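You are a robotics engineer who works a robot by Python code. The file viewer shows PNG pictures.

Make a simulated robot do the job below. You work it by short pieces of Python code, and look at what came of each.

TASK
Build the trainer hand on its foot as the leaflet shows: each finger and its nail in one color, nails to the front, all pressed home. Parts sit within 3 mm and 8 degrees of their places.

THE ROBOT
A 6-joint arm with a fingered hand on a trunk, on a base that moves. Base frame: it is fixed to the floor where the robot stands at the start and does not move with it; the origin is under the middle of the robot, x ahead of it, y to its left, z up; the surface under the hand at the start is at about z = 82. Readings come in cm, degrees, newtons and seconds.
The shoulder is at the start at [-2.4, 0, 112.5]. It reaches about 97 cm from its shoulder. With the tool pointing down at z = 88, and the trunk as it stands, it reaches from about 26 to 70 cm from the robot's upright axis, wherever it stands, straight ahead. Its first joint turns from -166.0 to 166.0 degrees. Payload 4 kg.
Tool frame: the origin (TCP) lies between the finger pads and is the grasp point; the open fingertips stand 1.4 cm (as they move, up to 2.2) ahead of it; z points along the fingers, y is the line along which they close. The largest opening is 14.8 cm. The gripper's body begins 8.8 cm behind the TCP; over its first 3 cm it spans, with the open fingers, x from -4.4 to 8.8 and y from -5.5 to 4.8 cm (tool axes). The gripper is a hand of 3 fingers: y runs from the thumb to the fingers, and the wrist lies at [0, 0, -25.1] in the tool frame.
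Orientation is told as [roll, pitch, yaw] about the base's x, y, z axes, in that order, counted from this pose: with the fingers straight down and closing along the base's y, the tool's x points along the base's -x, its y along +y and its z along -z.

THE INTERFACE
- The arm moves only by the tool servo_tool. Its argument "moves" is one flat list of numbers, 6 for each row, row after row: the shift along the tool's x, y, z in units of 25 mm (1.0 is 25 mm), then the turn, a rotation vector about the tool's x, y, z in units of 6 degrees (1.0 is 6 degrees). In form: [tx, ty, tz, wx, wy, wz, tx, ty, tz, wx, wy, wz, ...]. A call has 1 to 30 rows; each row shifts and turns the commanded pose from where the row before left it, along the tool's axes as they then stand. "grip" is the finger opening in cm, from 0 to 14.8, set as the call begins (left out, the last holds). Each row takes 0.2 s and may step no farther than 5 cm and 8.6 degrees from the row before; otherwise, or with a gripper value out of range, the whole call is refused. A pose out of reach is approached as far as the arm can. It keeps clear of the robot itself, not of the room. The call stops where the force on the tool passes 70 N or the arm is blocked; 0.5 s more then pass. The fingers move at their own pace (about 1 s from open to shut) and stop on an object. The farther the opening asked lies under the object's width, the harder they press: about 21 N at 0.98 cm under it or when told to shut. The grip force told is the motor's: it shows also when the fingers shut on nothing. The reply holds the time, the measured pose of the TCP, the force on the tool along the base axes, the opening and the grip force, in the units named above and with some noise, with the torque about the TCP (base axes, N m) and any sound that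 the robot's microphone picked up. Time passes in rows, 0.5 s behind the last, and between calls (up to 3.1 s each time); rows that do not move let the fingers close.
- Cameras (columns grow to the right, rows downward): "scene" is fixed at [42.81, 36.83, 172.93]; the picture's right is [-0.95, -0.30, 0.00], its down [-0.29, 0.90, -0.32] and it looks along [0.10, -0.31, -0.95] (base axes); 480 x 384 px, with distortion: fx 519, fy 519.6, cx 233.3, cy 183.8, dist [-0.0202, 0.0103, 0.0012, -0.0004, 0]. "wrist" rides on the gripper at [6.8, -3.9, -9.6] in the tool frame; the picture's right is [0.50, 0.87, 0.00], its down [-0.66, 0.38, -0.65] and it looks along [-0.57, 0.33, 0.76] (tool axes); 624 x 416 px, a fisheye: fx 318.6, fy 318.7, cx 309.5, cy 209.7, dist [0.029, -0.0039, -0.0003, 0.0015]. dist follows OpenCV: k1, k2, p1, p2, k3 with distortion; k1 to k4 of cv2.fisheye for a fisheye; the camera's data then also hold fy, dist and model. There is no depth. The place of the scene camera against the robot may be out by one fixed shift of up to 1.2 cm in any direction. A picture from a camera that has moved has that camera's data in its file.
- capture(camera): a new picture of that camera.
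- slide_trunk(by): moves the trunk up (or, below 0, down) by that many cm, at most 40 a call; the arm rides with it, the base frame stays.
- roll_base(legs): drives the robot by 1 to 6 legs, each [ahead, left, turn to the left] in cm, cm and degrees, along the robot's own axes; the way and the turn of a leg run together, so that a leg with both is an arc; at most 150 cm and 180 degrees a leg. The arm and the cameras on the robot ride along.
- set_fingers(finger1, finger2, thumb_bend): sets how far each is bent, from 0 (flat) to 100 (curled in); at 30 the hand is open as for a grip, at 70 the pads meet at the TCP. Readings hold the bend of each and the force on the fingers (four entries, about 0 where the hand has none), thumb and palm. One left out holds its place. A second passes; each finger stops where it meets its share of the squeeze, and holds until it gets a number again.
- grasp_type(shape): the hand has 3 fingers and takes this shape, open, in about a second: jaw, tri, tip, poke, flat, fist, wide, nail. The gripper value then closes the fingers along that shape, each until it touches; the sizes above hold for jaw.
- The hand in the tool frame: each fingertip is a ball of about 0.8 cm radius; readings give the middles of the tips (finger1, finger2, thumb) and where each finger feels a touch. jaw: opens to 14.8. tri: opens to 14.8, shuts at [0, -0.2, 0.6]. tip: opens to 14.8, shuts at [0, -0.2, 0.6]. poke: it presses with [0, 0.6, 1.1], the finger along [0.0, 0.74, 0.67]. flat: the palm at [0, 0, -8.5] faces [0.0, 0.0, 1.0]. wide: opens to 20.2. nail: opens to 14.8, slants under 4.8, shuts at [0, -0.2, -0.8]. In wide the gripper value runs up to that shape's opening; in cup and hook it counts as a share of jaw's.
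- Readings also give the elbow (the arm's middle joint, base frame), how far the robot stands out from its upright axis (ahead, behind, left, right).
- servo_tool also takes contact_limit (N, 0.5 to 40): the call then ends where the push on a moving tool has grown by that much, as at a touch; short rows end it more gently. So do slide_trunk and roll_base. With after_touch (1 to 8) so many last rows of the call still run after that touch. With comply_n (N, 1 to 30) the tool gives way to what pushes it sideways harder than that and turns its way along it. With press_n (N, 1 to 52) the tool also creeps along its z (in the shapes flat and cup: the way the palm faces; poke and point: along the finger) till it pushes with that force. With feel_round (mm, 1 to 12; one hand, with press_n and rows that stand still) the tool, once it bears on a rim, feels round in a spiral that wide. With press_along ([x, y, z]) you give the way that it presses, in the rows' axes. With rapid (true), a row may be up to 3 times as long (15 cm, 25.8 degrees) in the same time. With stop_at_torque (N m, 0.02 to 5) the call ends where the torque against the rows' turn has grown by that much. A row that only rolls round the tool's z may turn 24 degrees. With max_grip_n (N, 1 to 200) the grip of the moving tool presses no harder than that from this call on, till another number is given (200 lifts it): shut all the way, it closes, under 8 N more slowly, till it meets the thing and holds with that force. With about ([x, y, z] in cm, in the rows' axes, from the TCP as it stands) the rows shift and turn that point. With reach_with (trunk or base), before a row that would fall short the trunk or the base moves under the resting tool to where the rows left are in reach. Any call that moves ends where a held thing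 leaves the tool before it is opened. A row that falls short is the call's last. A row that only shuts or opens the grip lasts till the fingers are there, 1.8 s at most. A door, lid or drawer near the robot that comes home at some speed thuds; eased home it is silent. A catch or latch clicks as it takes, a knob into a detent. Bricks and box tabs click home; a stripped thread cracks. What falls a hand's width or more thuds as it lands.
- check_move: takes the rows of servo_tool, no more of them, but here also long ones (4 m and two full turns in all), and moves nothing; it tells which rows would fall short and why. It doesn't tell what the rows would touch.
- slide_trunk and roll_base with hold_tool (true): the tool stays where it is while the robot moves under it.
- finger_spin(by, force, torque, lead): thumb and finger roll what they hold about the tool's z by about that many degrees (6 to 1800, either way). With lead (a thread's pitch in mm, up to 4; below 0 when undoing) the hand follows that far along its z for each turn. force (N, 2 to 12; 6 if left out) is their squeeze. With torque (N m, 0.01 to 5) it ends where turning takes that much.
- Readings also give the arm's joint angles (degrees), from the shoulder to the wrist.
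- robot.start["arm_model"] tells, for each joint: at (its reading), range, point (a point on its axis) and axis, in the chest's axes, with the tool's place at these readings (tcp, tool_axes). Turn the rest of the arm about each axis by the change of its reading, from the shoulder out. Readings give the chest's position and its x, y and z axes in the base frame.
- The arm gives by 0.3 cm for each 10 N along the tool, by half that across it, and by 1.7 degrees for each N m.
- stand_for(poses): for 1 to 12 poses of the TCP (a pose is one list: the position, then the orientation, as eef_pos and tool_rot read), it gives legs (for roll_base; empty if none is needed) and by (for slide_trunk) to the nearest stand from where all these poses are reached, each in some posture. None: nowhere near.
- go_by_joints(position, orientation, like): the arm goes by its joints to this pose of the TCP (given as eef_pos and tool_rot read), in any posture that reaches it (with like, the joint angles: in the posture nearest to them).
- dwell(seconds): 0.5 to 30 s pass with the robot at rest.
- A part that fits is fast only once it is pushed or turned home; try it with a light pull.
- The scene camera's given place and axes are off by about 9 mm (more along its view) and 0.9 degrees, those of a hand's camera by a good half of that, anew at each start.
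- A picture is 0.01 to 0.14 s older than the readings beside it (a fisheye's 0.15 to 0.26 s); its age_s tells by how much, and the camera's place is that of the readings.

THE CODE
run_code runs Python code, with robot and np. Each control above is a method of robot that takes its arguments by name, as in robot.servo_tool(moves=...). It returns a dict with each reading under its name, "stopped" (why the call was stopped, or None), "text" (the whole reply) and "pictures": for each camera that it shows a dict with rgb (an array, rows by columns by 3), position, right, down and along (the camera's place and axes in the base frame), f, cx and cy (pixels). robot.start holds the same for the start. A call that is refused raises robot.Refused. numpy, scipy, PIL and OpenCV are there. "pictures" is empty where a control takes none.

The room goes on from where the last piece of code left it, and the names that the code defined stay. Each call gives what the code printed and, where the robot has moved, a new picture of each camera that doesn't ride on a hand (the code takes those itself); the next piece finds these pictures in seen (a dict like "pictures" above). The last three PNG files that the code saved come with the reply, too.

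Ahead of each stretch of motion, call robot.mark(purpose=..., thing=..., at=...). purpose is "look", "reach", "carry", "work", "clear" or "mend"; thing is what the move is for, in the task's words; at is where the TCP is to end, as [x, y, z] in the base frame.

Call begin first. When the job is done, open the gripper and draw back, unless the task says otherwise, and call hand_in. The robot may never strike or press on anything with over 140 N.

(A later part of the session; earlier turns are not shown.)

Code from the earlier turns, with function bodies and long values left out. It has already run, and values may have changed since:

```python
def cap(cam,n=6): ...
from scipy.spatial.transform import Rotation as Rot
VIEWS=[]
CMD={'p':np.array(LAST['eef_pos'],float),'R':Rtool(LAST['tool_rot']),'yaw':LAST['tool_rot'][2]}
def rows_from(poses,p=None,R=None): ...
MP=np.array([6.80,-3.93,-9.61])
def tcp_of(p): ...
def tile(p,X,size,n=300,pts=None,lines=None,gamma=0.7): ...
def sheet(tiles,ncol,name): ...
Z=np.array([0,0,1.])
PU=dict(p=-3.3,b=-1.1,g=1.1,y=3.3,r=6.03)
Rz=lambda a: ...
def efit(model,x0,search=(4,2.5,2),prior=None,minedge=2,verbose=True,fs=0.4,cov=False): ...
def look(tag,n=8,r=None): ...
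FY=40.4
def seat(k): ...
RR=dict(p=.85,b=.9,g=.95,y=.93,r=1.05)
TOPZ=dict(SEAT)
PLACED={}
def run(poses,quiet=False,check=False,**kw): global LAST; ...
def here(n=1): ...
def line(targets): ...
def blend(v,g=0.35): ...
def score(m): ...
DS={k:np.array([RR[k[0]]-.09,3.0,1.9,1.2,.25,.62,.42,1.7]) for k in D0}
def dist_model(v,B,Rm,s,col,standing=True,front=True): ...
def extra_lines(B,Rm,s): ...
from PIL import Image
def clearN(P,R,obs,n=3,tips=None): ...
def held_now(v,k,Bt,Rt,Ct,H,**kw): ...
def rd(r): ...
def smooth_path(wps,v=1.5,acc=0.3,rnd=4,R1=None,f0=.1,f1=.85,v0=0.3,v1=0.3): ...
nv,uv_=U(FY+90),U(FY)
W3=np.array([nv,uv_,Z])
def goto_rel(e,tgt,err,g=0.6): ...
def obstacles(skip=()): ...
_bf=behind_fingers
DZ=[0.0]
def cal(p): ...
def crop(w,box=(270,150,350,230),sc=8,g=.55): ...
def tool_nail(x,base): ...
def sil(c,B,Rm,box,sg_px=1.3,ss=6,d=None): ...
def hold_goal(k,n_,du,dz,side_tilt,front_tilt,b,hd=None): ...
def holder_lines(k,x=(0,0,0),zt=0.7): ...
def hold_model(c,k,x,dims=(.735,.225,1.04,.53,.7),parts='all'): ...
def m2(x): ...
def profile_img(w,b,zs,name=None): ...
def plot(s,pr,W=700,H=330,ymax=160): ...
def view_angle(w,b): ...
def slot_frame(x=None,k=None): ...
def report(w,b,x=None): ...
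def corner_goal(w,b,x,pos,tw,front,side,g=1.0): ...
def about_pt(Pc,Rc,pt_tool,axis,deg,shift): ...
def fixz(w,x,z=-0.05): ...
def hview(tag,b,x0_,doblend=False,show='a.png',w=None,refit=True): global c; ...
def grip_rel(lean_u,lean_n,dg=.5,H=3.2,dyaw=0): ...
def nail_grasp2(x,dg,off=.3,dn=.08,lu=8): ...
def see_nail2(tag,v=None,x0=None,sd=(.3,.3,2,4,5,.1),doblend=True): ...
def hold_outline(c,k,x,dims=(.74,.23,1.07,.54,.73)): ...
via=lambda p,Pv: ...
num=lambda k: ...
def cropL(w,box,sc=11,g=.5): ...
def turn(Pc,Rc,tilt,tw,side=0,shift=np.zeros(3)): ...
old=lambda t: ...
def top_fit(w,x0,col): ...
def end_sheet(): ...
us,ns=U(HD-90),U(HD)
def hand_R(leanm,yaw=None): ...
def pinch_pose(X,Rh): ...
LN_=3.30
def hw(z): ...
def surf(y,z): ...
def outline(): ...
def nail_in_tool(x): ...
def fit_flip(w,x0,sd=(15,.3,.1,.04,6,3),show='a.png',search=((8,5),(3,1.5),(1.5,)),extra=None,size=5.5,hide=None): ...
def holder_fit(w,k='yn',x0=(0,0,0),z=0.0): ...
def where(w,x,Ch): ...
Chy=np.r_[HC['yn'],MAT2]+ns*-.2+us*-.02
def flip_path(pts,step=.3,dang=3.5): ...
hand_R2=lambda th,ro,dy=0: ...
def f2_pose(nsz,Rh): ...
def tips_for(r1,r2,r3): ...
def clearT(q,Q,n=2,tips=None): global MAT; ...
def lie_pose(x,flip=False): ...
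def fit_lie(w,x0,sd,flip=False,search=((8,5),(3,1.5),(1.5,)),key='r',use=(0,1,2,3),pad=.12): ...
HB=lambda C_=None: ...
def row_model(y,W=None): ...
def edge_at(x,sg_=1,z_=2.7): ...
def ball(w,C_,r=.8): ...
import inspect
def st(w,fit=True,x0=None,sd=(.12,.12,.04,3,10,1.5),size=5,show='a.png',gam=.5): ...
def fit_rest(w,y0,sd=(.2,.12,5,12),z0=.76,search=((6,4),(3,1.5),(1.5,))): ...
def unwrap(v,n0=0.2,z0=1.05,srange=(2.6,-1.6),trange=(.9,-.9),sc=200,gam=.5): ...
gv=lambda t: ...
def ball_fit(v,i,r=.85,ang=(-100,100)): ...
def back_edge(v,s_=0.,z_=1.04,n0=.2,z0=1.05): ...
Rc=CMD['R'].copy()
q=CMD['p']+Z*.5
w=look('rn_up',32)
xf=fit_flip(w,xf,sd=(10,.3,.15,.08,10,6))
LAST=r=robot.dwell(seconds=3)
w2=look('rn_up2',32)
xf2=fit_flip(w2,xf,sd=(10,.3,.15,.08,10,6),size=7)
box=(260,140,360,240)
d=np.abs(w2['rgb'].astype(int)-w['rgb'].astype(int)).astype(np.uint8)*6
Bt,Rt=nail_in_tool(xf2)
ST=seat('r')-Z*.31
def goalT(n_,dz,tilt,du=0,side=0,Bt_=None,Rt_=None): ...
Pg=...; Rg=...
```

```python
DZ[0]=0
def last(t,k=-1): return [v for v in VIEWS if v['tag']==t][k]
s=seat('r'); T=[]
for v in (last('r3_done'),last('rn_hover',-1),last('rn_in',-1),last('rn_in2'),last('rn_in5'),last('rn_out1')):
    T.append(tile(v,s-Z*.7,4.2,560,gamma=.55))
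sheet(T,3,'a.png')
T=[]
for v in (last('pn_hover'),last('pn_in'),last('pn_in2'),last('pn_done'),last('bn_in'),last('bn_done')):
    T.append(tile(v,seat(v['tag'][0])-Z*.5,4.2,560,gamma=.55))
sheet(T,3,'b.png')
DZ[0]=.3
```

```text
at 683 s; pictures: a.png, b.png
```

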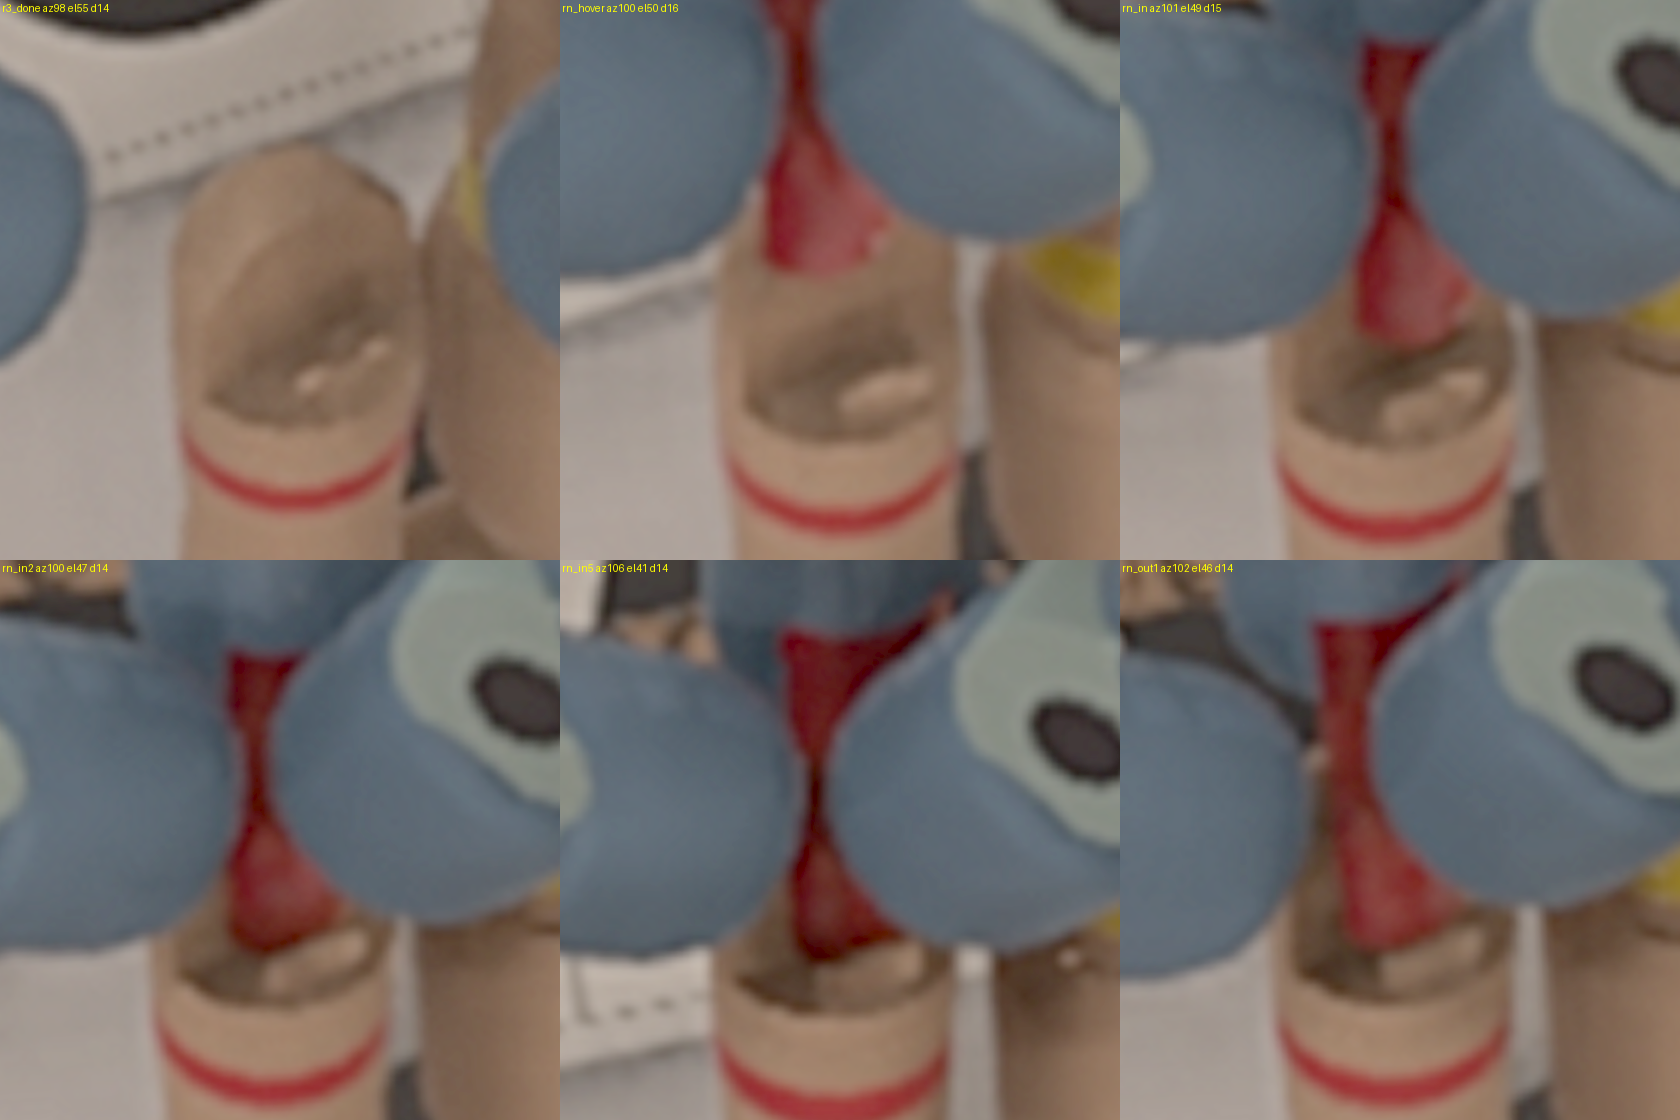

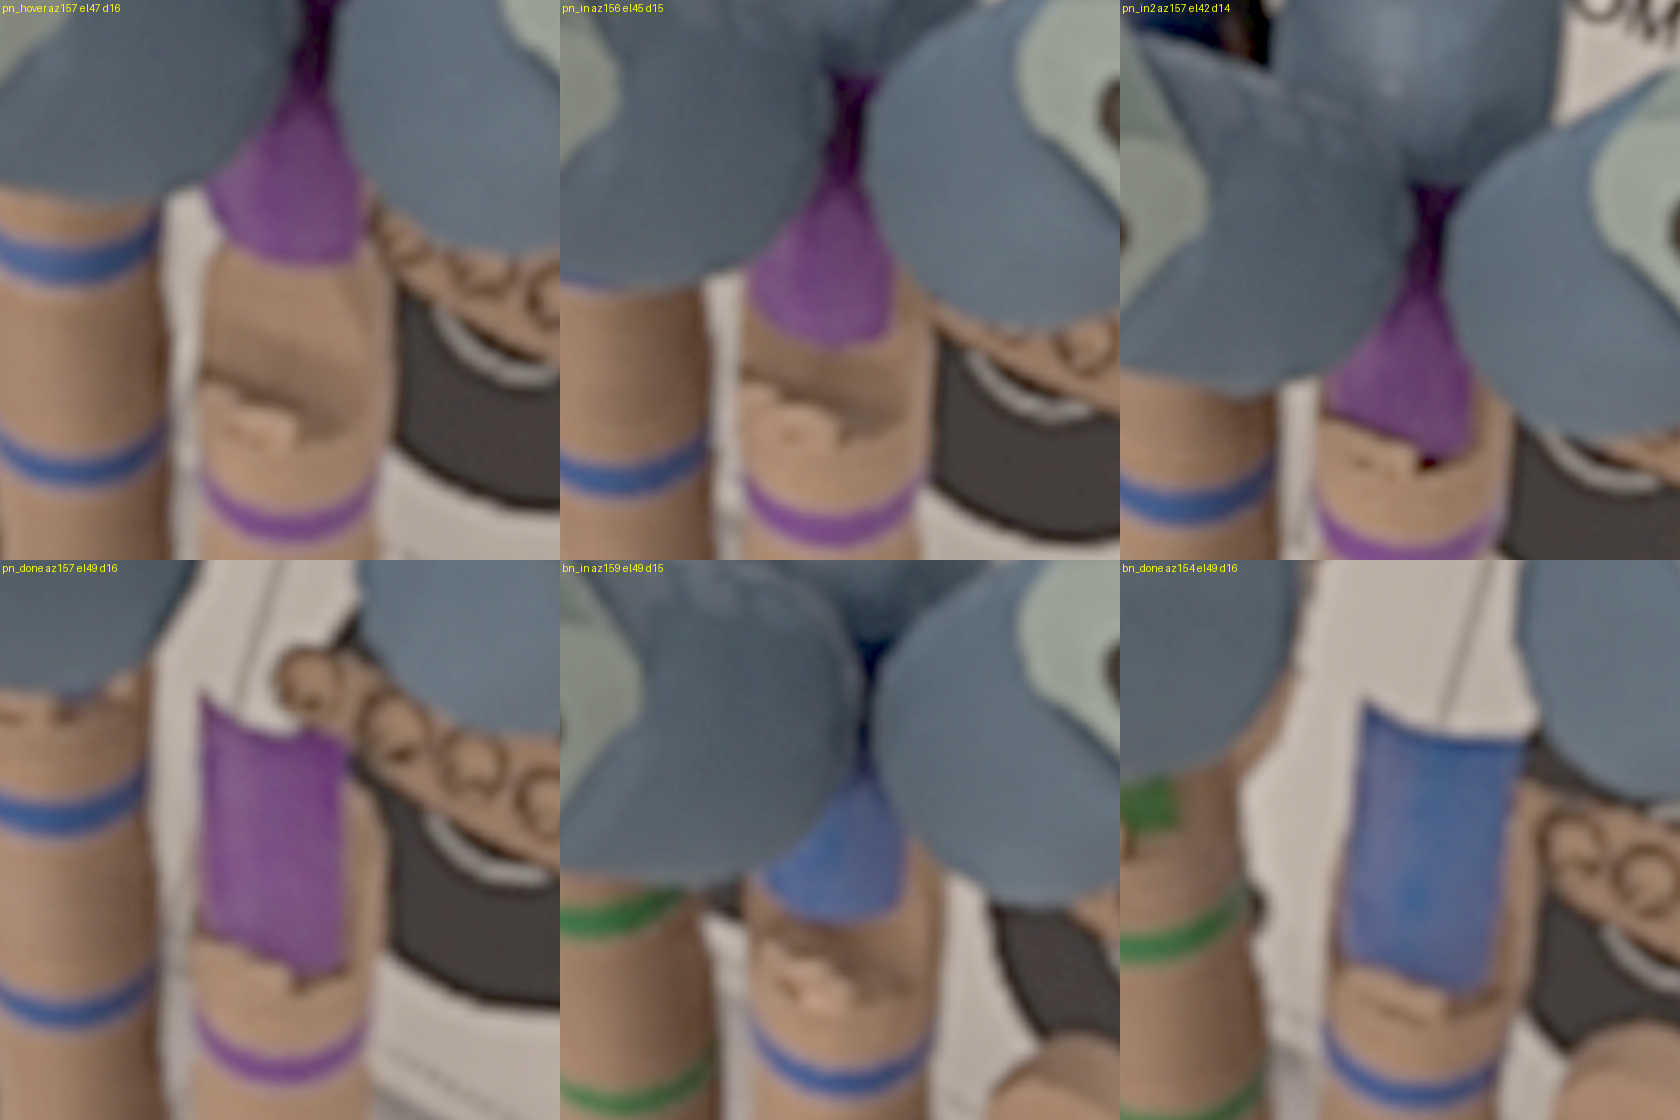

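```python
TIPS=np.array([[.866*3.55,.5*3.55,.6],[-.72,.52,.62],[0,-.78,.55]])
xt0=np.array([-.18,0,0])
Pv,Rv=goalT(.6-.18+.25,1.0,4,du=.2)
p0=CMD['p'].copy()
wps=[p0+Z*4.5+ns*.8,p0*.55+Pv*.45+Z*6+ns*2,Pv+uv_*3.5+nv*.8+Z*1.3,Pv]
poses=smooth_path(wps,v=1.2,acc=.16,rnd=5,R1=Rv,f0=.06,f1=.72,v0=.25,v1=.25)
print(len(poses))
prev=(CMD['p'],CMD['R'])
for i,(q,Q) in enumerate(poses):
    da=np.degrees(Rot.from_matrix(prev[1].T@Q).magnitude()); dp=np.linalg.norm(q-prev[0]); prev=(q,Q)
    if i%3==0 or i>len(poses)-4: print(i,q,'%.2f %.1f'%(dp,da),clearT(q,Q,3,tips=TIPS))
for k in range(0,len(poses),30):
    pass
idx=np.unique(np.linspace(0,len(poses)-1,28).astype(int)); extra=[goalT(.25,-1.9,4)]
print(robot.check_move(moves=rows_from([poses[i] for i in idx]+extra))['text'])
```

```text
33
0 [68.9  15.21 85.93] 0.32 0.0 [('ynh', 0.87), ('mat', 1.59), ('bnh', 1.97)]
3 [68.72 15.49 87.79] 0.78 0.5 [('ynh', 2.73), ('mat', 3.45), ('leaflet', 3.45)]
6 [67.33 15.56 90.6 ] 1.17 4.0 [('ynh', 5.6), ('bnh', 5.68), ('leaflet', 6.01)]
9 [64.76 15.18 92.97] 1.18 5.4 [('bnh', 7.98), ('pnh', 8.46), ('mat', 8.64)]
12 [61.98 14.7  95.09] 1.18 6.0 [('pnh', 10.35), ('bnh', 10.48), ('ynh', 10.79)]
15 [59.17 14.19 97.16] 1.18 5.8 [('pnh', 11.84), ('mat', 11.86), ('bnh', 11.87)]
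18 [56.21 13.58 98.98] 1.18 4.9 [('Fr', 10.58), ('Tr', 10.94), ('mat', 12.88)]
21 [ 53.12  12.86 100.51] 1.18 3.3 [('Fr', 8.04), ('Tr', 8.26), ('Fy', 10.29)]
24 [ 49.94  12.03 101.8 ] 1.18 0.0 [('Tr', 6.15), ('Fr', 6.17), ('Fy', 7.28)]
27 [ 46.88  10.73 102.58] 1.09 0.0 [('Fy', 4.11), ('Ny2', 4.33), ('Ty', 4.42)]
30 [ 45.36   9.09 102.02] 0.63 0.0 [('Fy', 1.87), ('Ny2', 2.11), ('Ty', 2.18)]
31 [ 45.09   8.73 101.86] 0.48 0.0 [('Fy', 1.43), ('Ny2', 1.68), ('Ty', 1.74)]
32 [ 44.91   8.48 101.75] 0.32 0.0 [('Fy', 1.13), ('Ny2', 1.39), ('Ty', 1.44)]
every row is in reach
fingertips at the last pose, as now bent (base frame): [[46.6, 8.7, 96.2], [45.2, 7.0, 98.7], [44.2, 8.2, 98.6]]
at 683 s; pictures: scene
```

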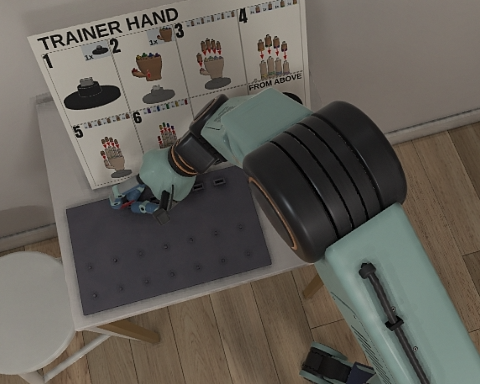

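```python
LAST=r=robot.set_fingers(finger1=56,finger2=70.7,thumb_bend=71.1); rd(r)
r=run(here(2),quiet=True,max_grip_n=5); rd(r)
w=look('rn_up3',32)
xf3=fit_flip(w,xf2,sd=(10,.3,.15,.08,10,6),size=7); where(w,xf3,Chy)
```

```text
t 684.2 bend [57.0, 69.0, 69.0] ff [0.0, 2.0, 1.9] tips [[2.78, 1.55, 0.57], [-0.81, 0.45, 0.66], [0.0, -0.78, 0.51]] touch [-, [-0.43, 0.04, 0.52], [-0.25, -0.32, 0.59]] [-0.01, -0.01, 0.2] None
t 685.0 bend [56.0, 68.0, 70.0] ff [0.0, 2.1, 2.3] tips [[2.95, 1.74, 0.6], [-0.84, 0.57, 0.67], [-0.03, -0.63, 0.58]] touch [-, [-0.53, 0.08, 0.72], [-0.4, -0.18, 0.73]] [0.19, 0.34, 0.13] None
phi 128.7 from flat end 2.82 y 0.05 dx -0.06 twist -7.2 tilt -0.1 score 61/68
pinch [ 0.33 -0.49  1.89] round tip [ 0.36 -0.98  1.91] its corners [ 0.2  -0.79  1.35] [ 0.07 -0.86  2.44] flat corners [0.32 2.36 1.47] [0.17 2.29 2.7 ]
axis (n,s,z) [-0.05 -1.   -0.06] normal [ 0.99 -0.06  0.11]
at 685 s; pictures: scene, a.png
```

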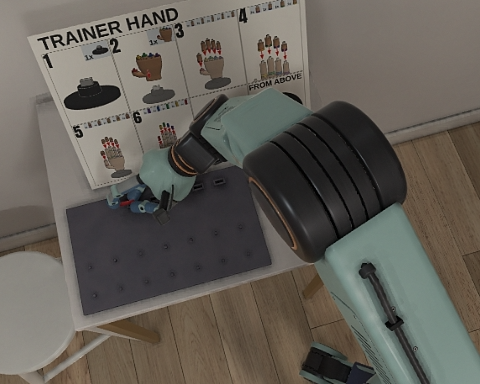

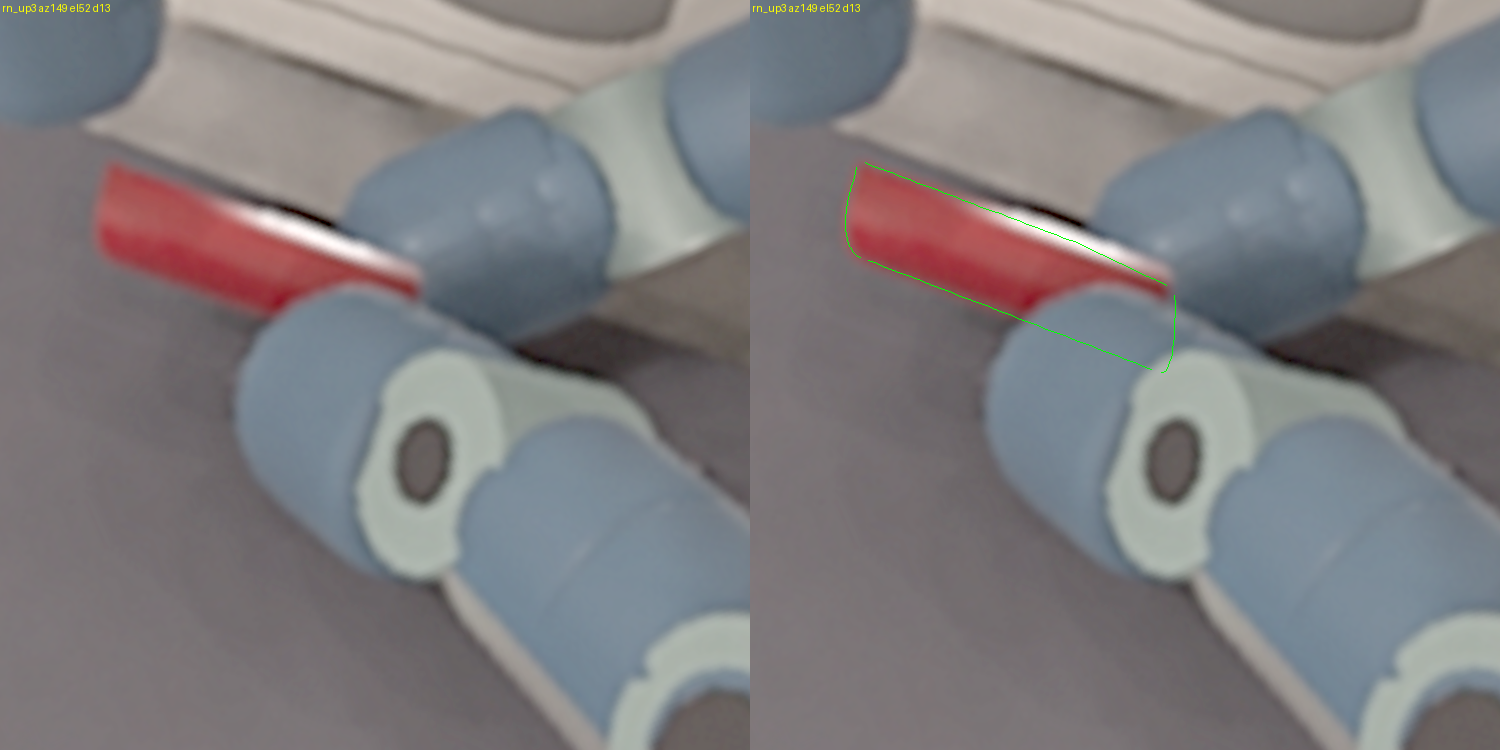

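```python
LAST=r=robot.dwell(seconds=2.5); rd(r)
w2=look('rn_up4',32)
xf4=fit_flip(w2,xf3,sd=(10,.3,.15,.08,10,6),size=7)
d=np.clip(np.abs(w2['rgb'].astype(int)-w['rgb'].astype(int))*6,0,255).astype(np.uint8)
sheet([crop(w,box,6),crop(w2,box,6),np.array(Image.fromarray(d).crop(box).resize((600,600)))],3,'b.png')
```

```text
t 687.5 bend [56.0, 68.0, 70.0] ff [0.1, 2.3, 2.2] tips [[2.95, 1.74, 0.6], [-0.84, 0.57, 0.67], [-0.03, -0.63, 0.58]] touch [-, [-0.53, 0.11, 0.79], [-0.39, -0.21, 0.69]] [-0.11, -0.1, -0.03] None
phi 133.7 from flat end 2.88 y 0.07 dx -0.06 twist -7.9 tilt 7.7 score 63/67
at 687 s; pictures: scene, a.png, b.png
```

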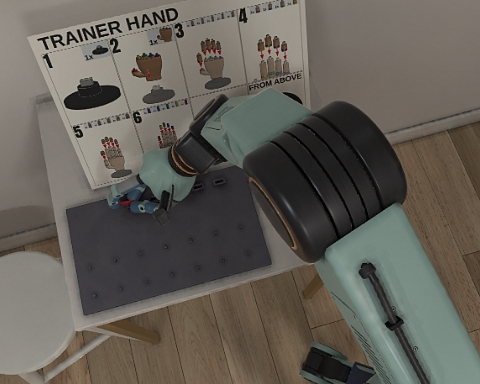

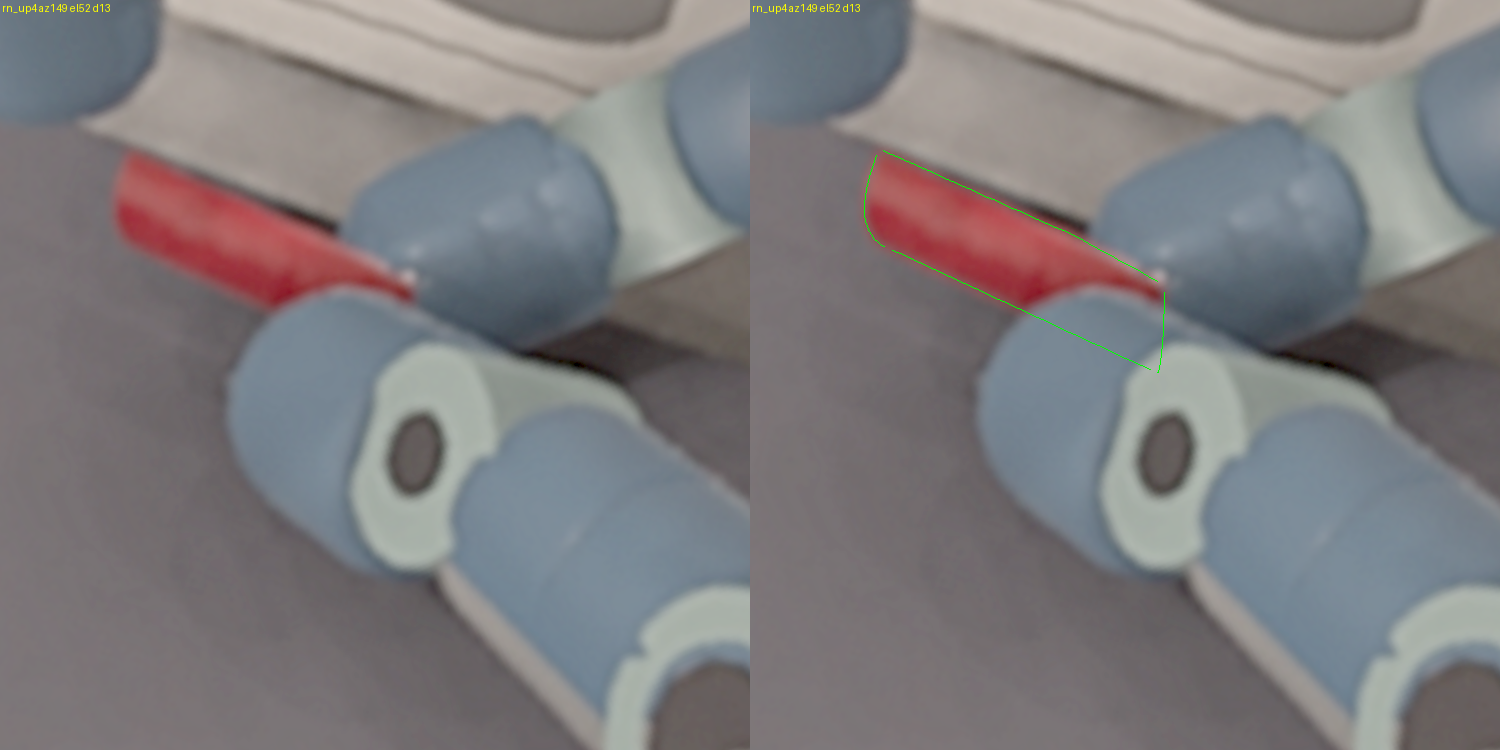

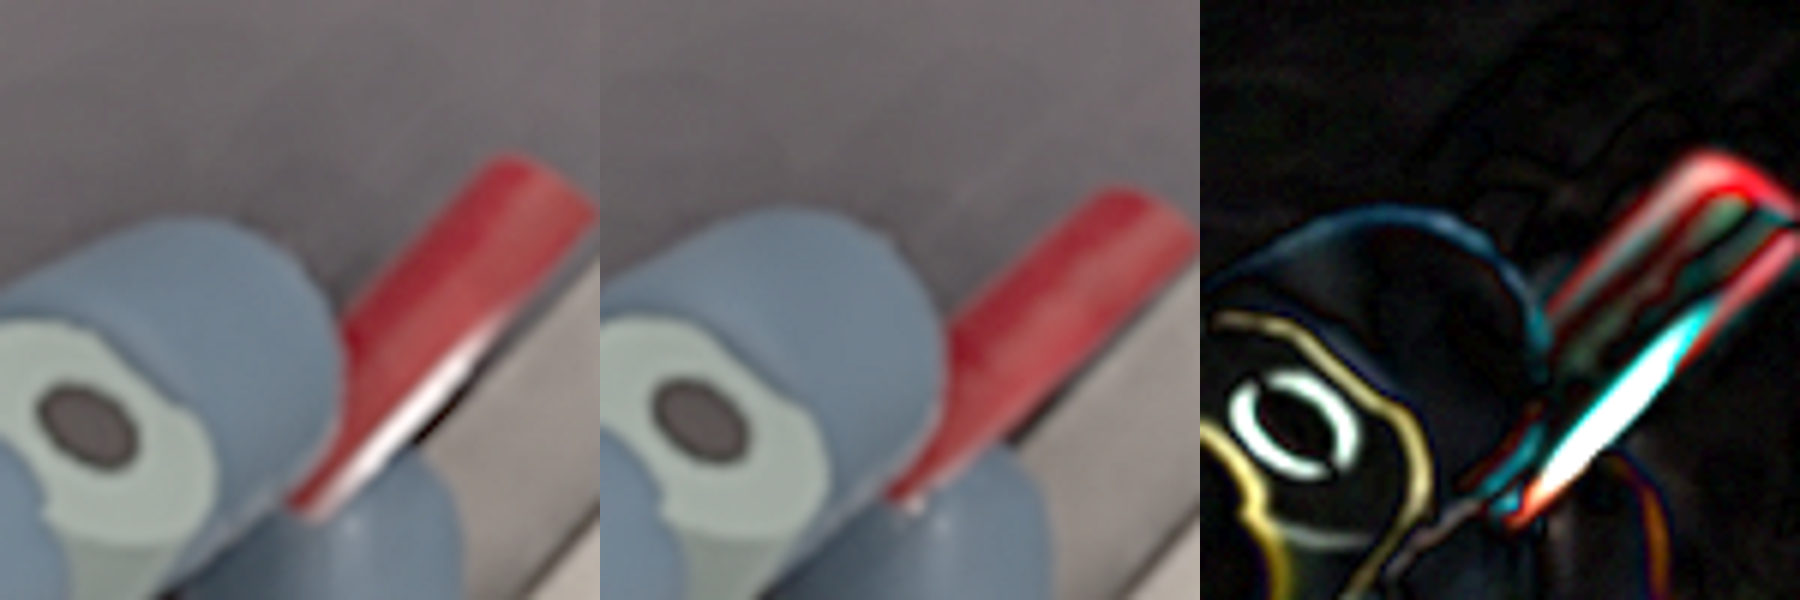

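```python
w=w2
LAST=r=robot.dwell(seconds=2.0); rd(r)
w2=look('rn_up5',32)
xf5=fit_flip(w2,xf4,sd=(10,.3,.15,.08,10,6),size=7)
box=(270,140,370,240)
d=np.clip(np.abs(w2['rgb'].astype(int)-w['rgb'].astype(int))*6,0,255).astype(np.uint8)
sheet([crop(w,box,6),crop(w2,box,6),np.array(Image.fromarray(d).crop(box).resize((600,600)))],3,'b.png')
```

```text
t 689.5 bend [56.0, 68.0, 70.0] ff [0.1, 2.3, 2.3] tips [[2.95, 1.74, 0.6], [-0.84, 0.57, 0.67], [-0.03, -0.63, 0.58]] touch [-, [-0.52, 0.05, 0.79], [-0.45, -0.15, 0.74]] [0.12, -0.27, 0.13] None
phi 134.5 from flat end 2.90 y 0.07 dx -0.06 twist -8.1 tilt 8.2 score 63/67
at 689 s; pictures: scene, a.png, b.png
```

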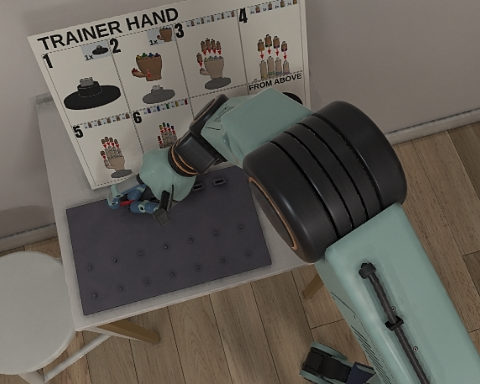

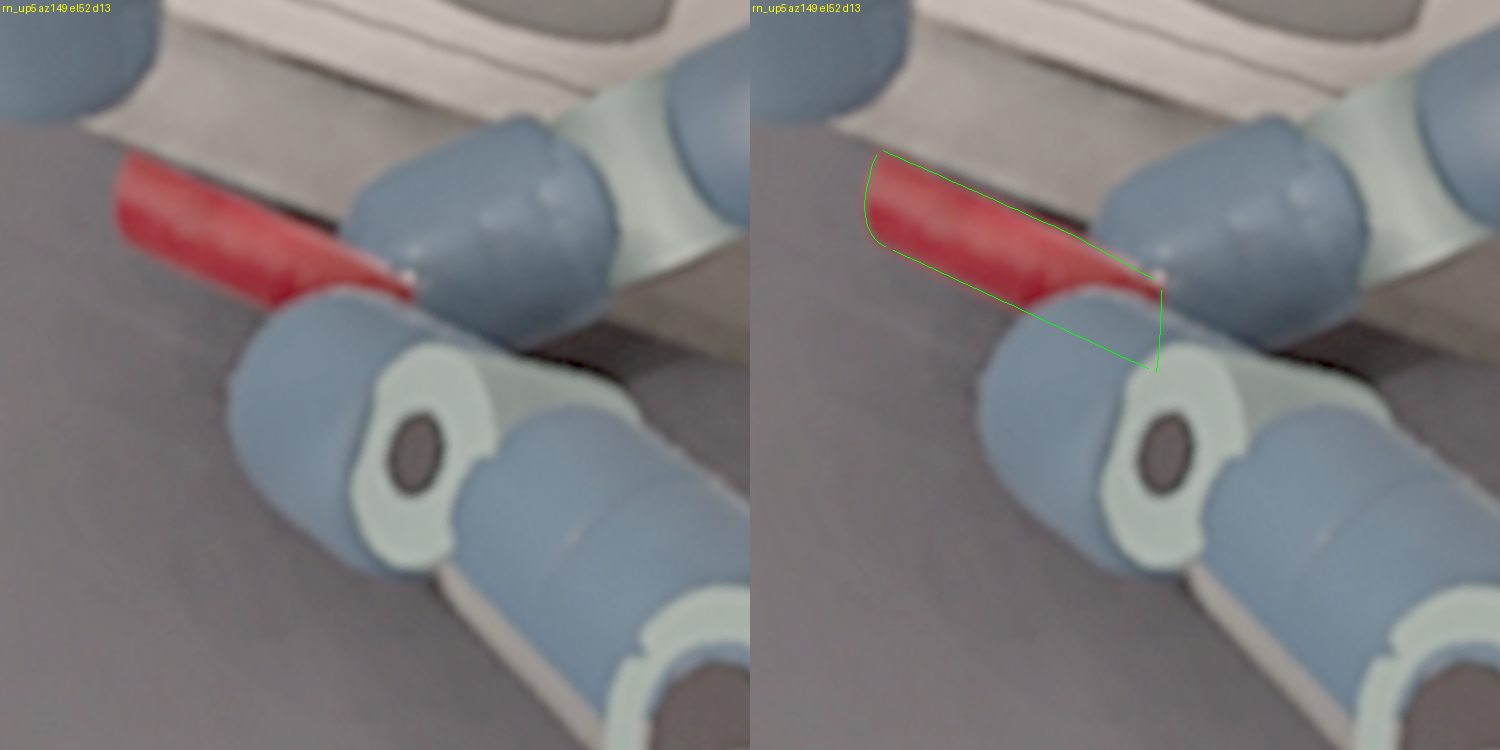

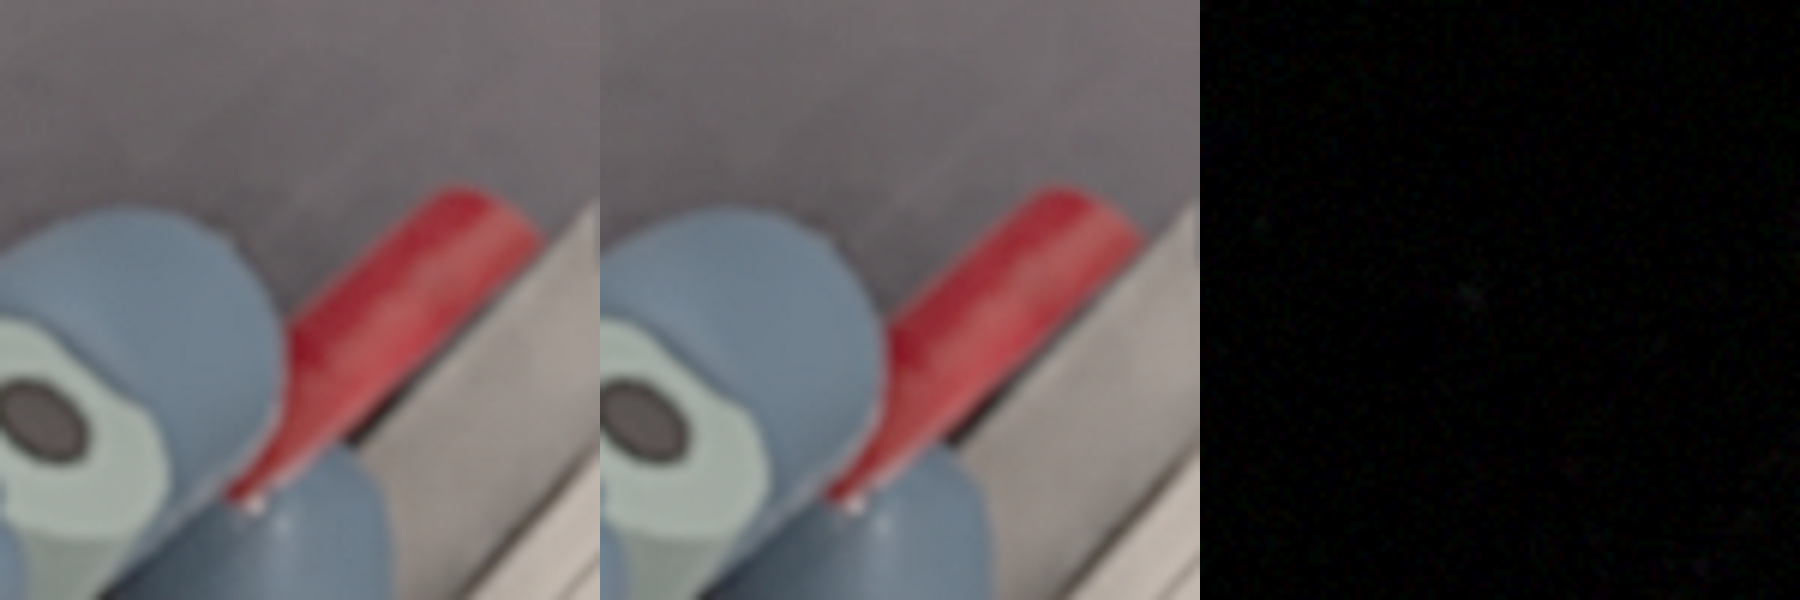

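```python
Bt,Rt=nail_in_tool(xf5); TIPS=np.array(LAST['fingertips'])
Pv,Rv=goalT(.6-.18+.2,0.9,4,du=.1)
print('lean',W3@(-Rv[:,2]))
p0=CMD['p'].copy()
wps=[p0+Z*4.5+ns*.8,p0*.55+Pv*.45+Z*6+ns*2,Pv+uv_*3.5+nv*.8+Z*1.3,Pv]
poses=smooth_path(wps,v=1.2,acc=.16,rnd=5,R1=Rv,f0=.06,f1=.72,v0=.25,v1=.25)
cl=min((clearT(q,Q,1,tips=TIPS)[0] for q,Q in poses[2:]),key=lambda t:t[1]); print(len(poses),cl)
Ph,Rh=goalT(.22,-1.8,4); print(clearT(Ph,Rh,5,tips=TIPS))
idx=np.unique(np.linspace(0,len(poses)-1,28).astype(int))
t=robot.check_move(moves=rows_from([poses[i] for i in idx]+[(Ph,Rh)]))['text']; print(t)
assert t.startswith('every row') and cl[1]>.7
# one call of at most 30 rows, so that the carry flows
poses=smooth_path(wps,v=1.45,acc=.19,rnd=5,R1=Rv,f0=.05,f1=.8,v0=.28,v1=.28); print(len(poses))
prev=CMD['R']; das=[]
for q,Q in poses: das.append(np.degrees(Rot.from_matrix(prev.T@Q).magnitude())); prev=Q
print(np.round(das,1)); cl=min((clearT(q,Q,1,tips=TIPS)[0] for q,Q in poses[2:]),key=lambda t:t[1]); print(cl)
assert len(poses)<=29 and max(das)<8 and cl[1]>.7
robot.mark(purpose='carry',thing='red nail',at=Ph.tolist())
r=run(poses+[poses[-1]]*(30-len(poses)),quiet=True); rd(r); print(r['joint angles'] if 'joint angles' in r else '')
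w=look('rn_hov3',32); blend(w)
sheet([tile(w,ST+Z*.8,8,750,gamma=.55),tile(w,ST+Z*.3,4.5,750,gamma=.55)],2,'a.png')
```

```text
lean [0.05 0.72 0.69]
33 ('Fy', 1.17)
[('Tr', 0.18), ('Fr', 0.78), ('Fy', 1.11), ('Ny2', 1.3), ('Ty', 1.42)]
every row is in reach
fingertips at the last pose, as now bent (base frame): [[46.2, 9.7, 96.1], [45.2, 7.0, 98.7], [44.2, 8.1, 98.8]]
28
[0.  0.  0.  1.9 2.7 3.7 4.7 5.3 5.7 6.1 6.3 6.5 6.5 6.4 6.2 5.9 5.6 5.1 4.5 3.8 2.7 0.  0.  0.  0.  0.  0.  0. ]
('Fy', 1.17)
t 695.5 bend [56.0, 68.0, 70.0] ff [0.1, 2.6, 2.5] tips [[2.95, 1.74, 0.6], [-1.0, 0.57, 0.75], [-0.03, -0.63, 0.58]] touch [-, [-0.54, 0.05, 0.69], [-0.4, -0.29, 0.73]] [-0.32, 0.1, -0.26] None
[19.6, 22.1, 0.0, 111.9, -43.8, 67.0, 13.1]
pose err [-0.15  0.16 -0.13] [ 0.14  0.06 -0.03]
at 696 s; pictures: scene, a.png
```

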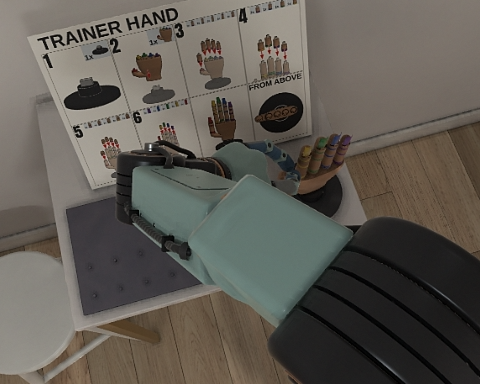

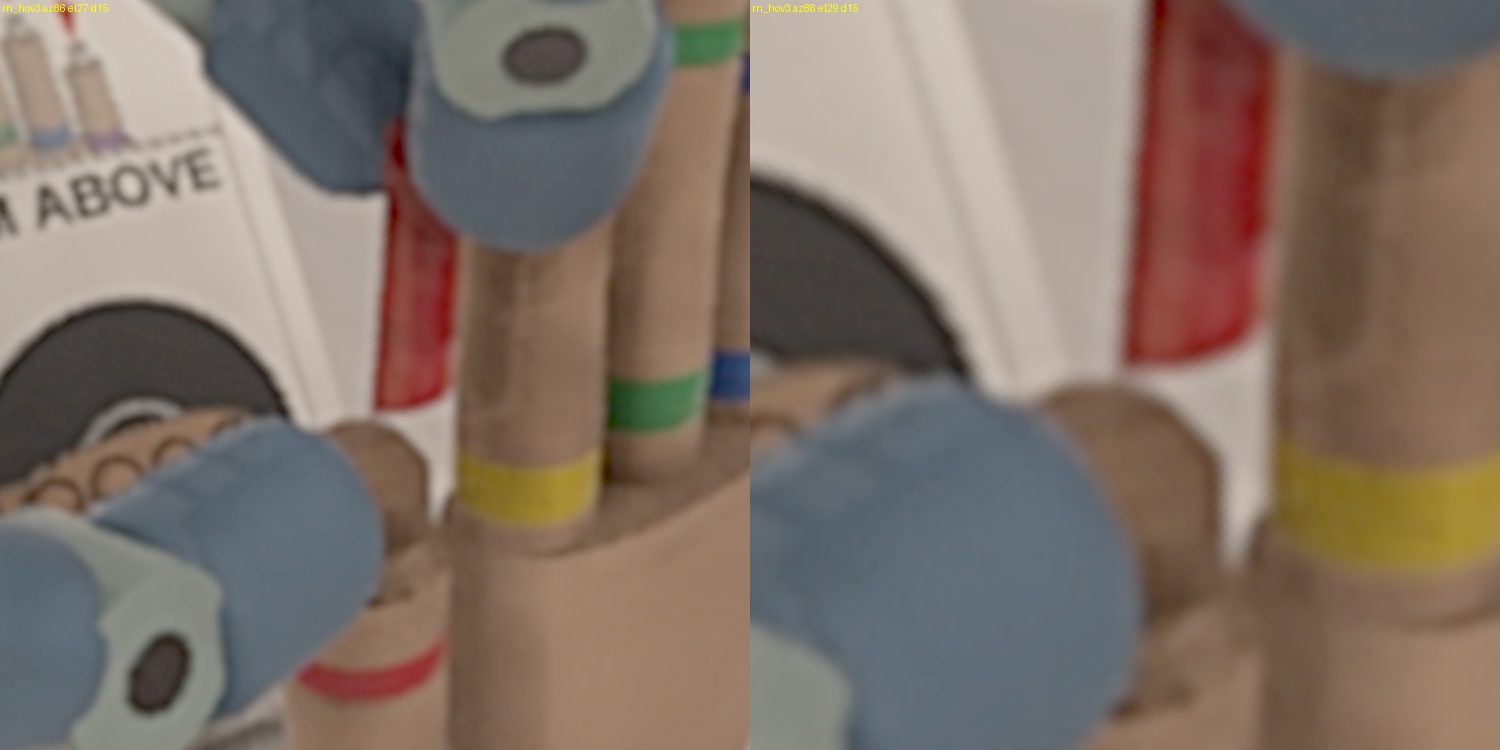

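```python
def tipT(v,x0=(0,0,0,0),sd=(.15,.15,.12,2),extra_hide=None,search=(4,2.5,1.5)):
    c=cal(v); B0=ST-Z*DS['r3'][1]; x0=np.array(x0,float)
    def mod(x,W=None):
        B=B0+x[:3]@W3; Rm=Rz(FY+90+x[3]); m=dist_model(c,B,Rm,DS['r3'],'r',True); m=[m[i] for i in (0,2,3,4,len(m)-1)]
        return m if W is None else [it[:4]+(k_,) for it,k_ in zip(m,W)]
    W=[it[4]*(~_bf(v,it[1],.2))*(1 if extra_hide is None else ~extra_hide(it[1])) for it in mod(x0)]
    x=efit(lambda x:mod(x,W),x0,search=search,prior=lambda x:(x-x0)/np.array(sd)*.6,minedge=1.2,verbose=False)
    m=mod(x,W); print('tip off (n,u,z,turn)',x,[(round(score([it]),1),round(float(np.sum(it[4])))) for it in m])
    B=B0+x[:3]@W3; Rm=Rz(FY+90+x[3])
    return x,[it[1] for it in m]+extra_lines(B,Rm,DS['r3'])
def nailW(v,x):
    P,R=tcp_of(v); B_,R_=nail_in_tool(x); return P+R@B_,R@R_
def report(v,x,xt):
    B,Rm=nailW(v,x); M=W3@Rm; O=ST+xt[:3]@W3; f=lambda L:W3@(B+Rm@np.ravel(L)-O)
    print('foot belly',f([0,0,0]),'corners',f(surf([-.62],0.)),f(surf([.62],0.)),'| front tilt %.1f side tilt(+u) %.1f turn %.1f'%(np.degrees(np.arcsin(M[0,2])),np.degrees(np.arcsin(M[1,2])),np.degrees(np.arctan2(-M[1,0],M[0,0]))))
    return f([0,0,0])
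def nail_lines(v,x): B,Rm=nailW(v,x); return [L@Rm.T+B for L in outline()]
xf6=fit_flip(w,xf5,sd=(5,.1,.1,.06,6,4),show=None)
xt,Lt=tipT(w,(-.18,0,0,0)); e=report(w,xf6,xt)
sheet([tile(w,ST+Z*.3,6,750,gamma=.55),tile(w,ST+Z*.3,6,750,gamma=.55,lines=Lt+nail_lines(w,xf6))],2,'a.png')
sc=cap('scene',32); sc['tag']='scene'
sheet([tile(sc,ST+Z*1,9,750,gamma=.6),tile(sc,ST+Z*1,9,750,gamma=.6,lines=Lt+nail_lines(w,xf6))],2,'b.png')
```

```text
phi 134.5 from flat end 2.87 y -0.02 dx -0.09 twist -4.6 tilt 8.5 score 52/61
tip off (n,u,z,turn) [-0.34 -0.04 -0.03 -0.04] [(np.float64(14.2), 20), (np.float64(1.8), 6), (np.float64(0.0), 0), (np.float64(8.9), 17), (np.float64(10.0), 15)]
foot belly [1.2  0.03 0.83] corners [0.95 0.67 0.85] [ 0.88 -0.57  0.86] | front tilt 4.2 side tilt(+u) 0.1 turn 3.4
at 696 s; pictures: a.png, b.png
```

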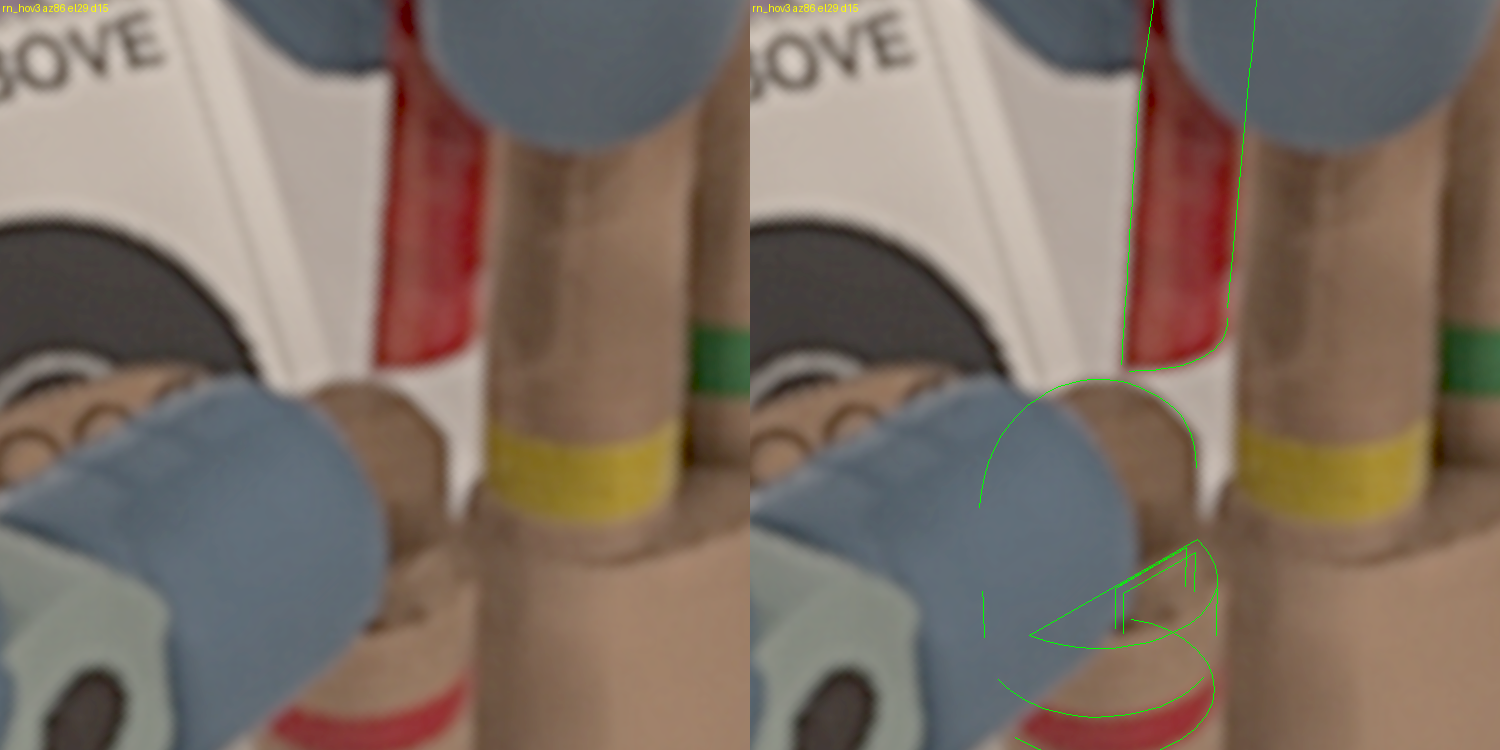

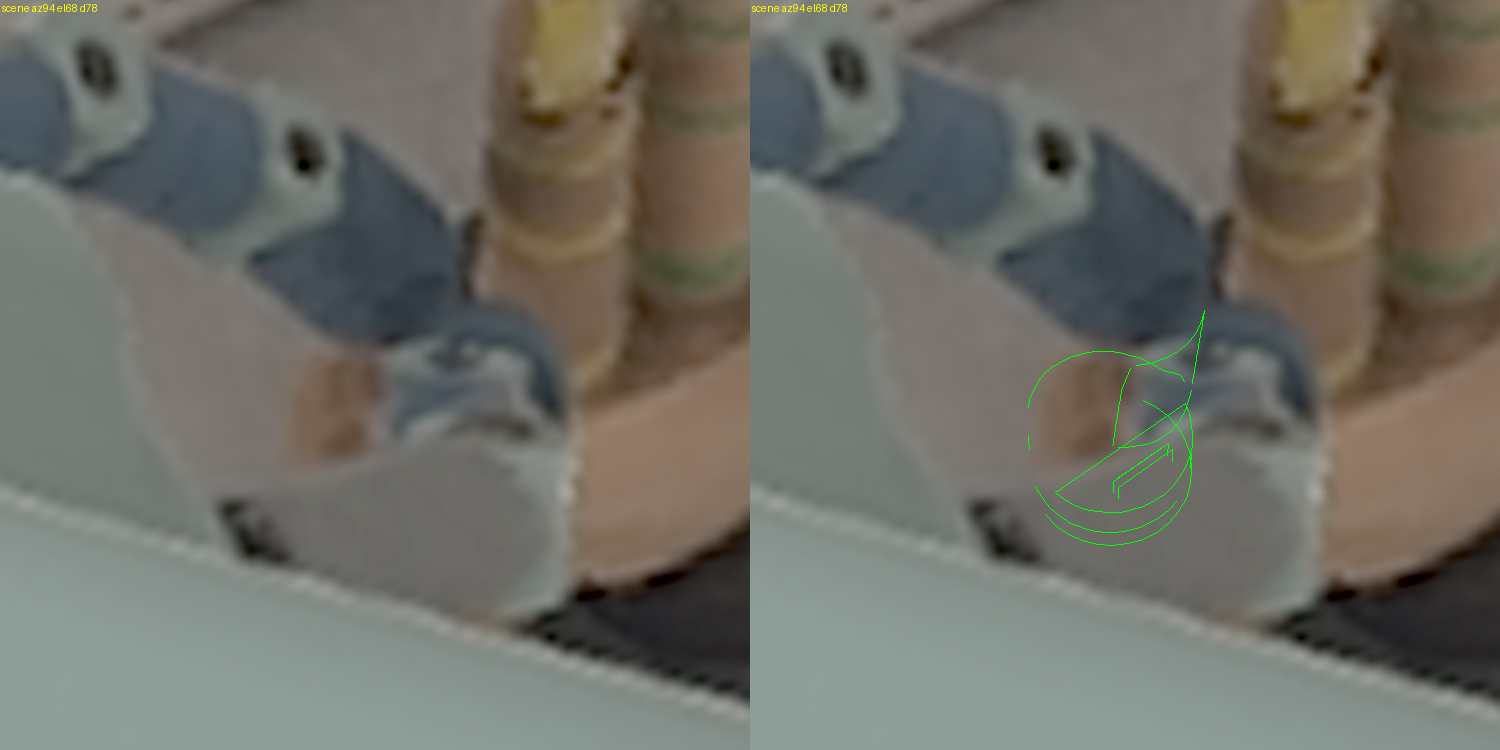

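```python
P,R=tcp_of(w); err=P-CMD['p']; Rc=CMD['R'].copy()
q1=goto_rel(e,[.74,0,-.05],err); q2=goto_rel(e,[.56,0,-.85],err)
print(clearT(q2,Rc,4))
robot.mark(purpose='carry',thing='red nail',at=(q2-Z*.95).tolist())
r=run(line([(q1,Rc,.3),(q2,Rc,.22)])+[(q2,Rc)]*2,contact_limit=2,quiet=True); rd(r)
w=look('rn_d1',32); blend(w)
xf7=fit_flip(w,xf6,sd=(3,.06,.06,.04,5,4),show=None)
xt1,Lt=tipT(w,xt); e=report(w,xf7,xt1)
sheet([tile(w,ST-Z*.4,4.5,750,gamma=.55),tile(w,ST-Z*.4,4.5,750,gamma=.55,lines=Lt+nail_lines(w,xf7))],2,'a.png')
```

```text
[('Fr', 0.99), ('Fy', 1.08), ('Tr', 1.16), ('Ny2', 1.33)]
t 697.7 bend [56.0, 68.0, 70.0] ff [0.0, 2.5, 2.7] tips [[2.95, 1.74, 0.6], [-1.0, 0.57, 0.75], [-0.03, -0.63, 0.58]] touch [-, [-0.56, 0.05, 0.62], [-0.46, -0.3, 0.71]] [-0.29, 0.35, -0.77] None
pose err [ 0.16  0.12 -0.07] [0.13 0.05 0.1 ]
phi 132.3 from flat end 2.91 y -0.04 dx -0.11 twist -5.0 tilt 4.7 score 52/62
tip off (n,u,z,turn) [-0.46 -0.19 -0.24  1.62] [(np.float64(11.0), 12), (np.float64(1.8), 6), (np.float64(0.0), 0), (np.float64(16.5), 30), (np.float64(18.0), 21)]
foot belly [ 0.8   0.43 -0.7 ] corners [ 0.54  1.06 -0.68] [ 0.48 -0.18 -0.72] | front tilt 0.2 side tilt(+u) -1.6 turn 2.8
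at 698 s; pictures: scene, a.png
```

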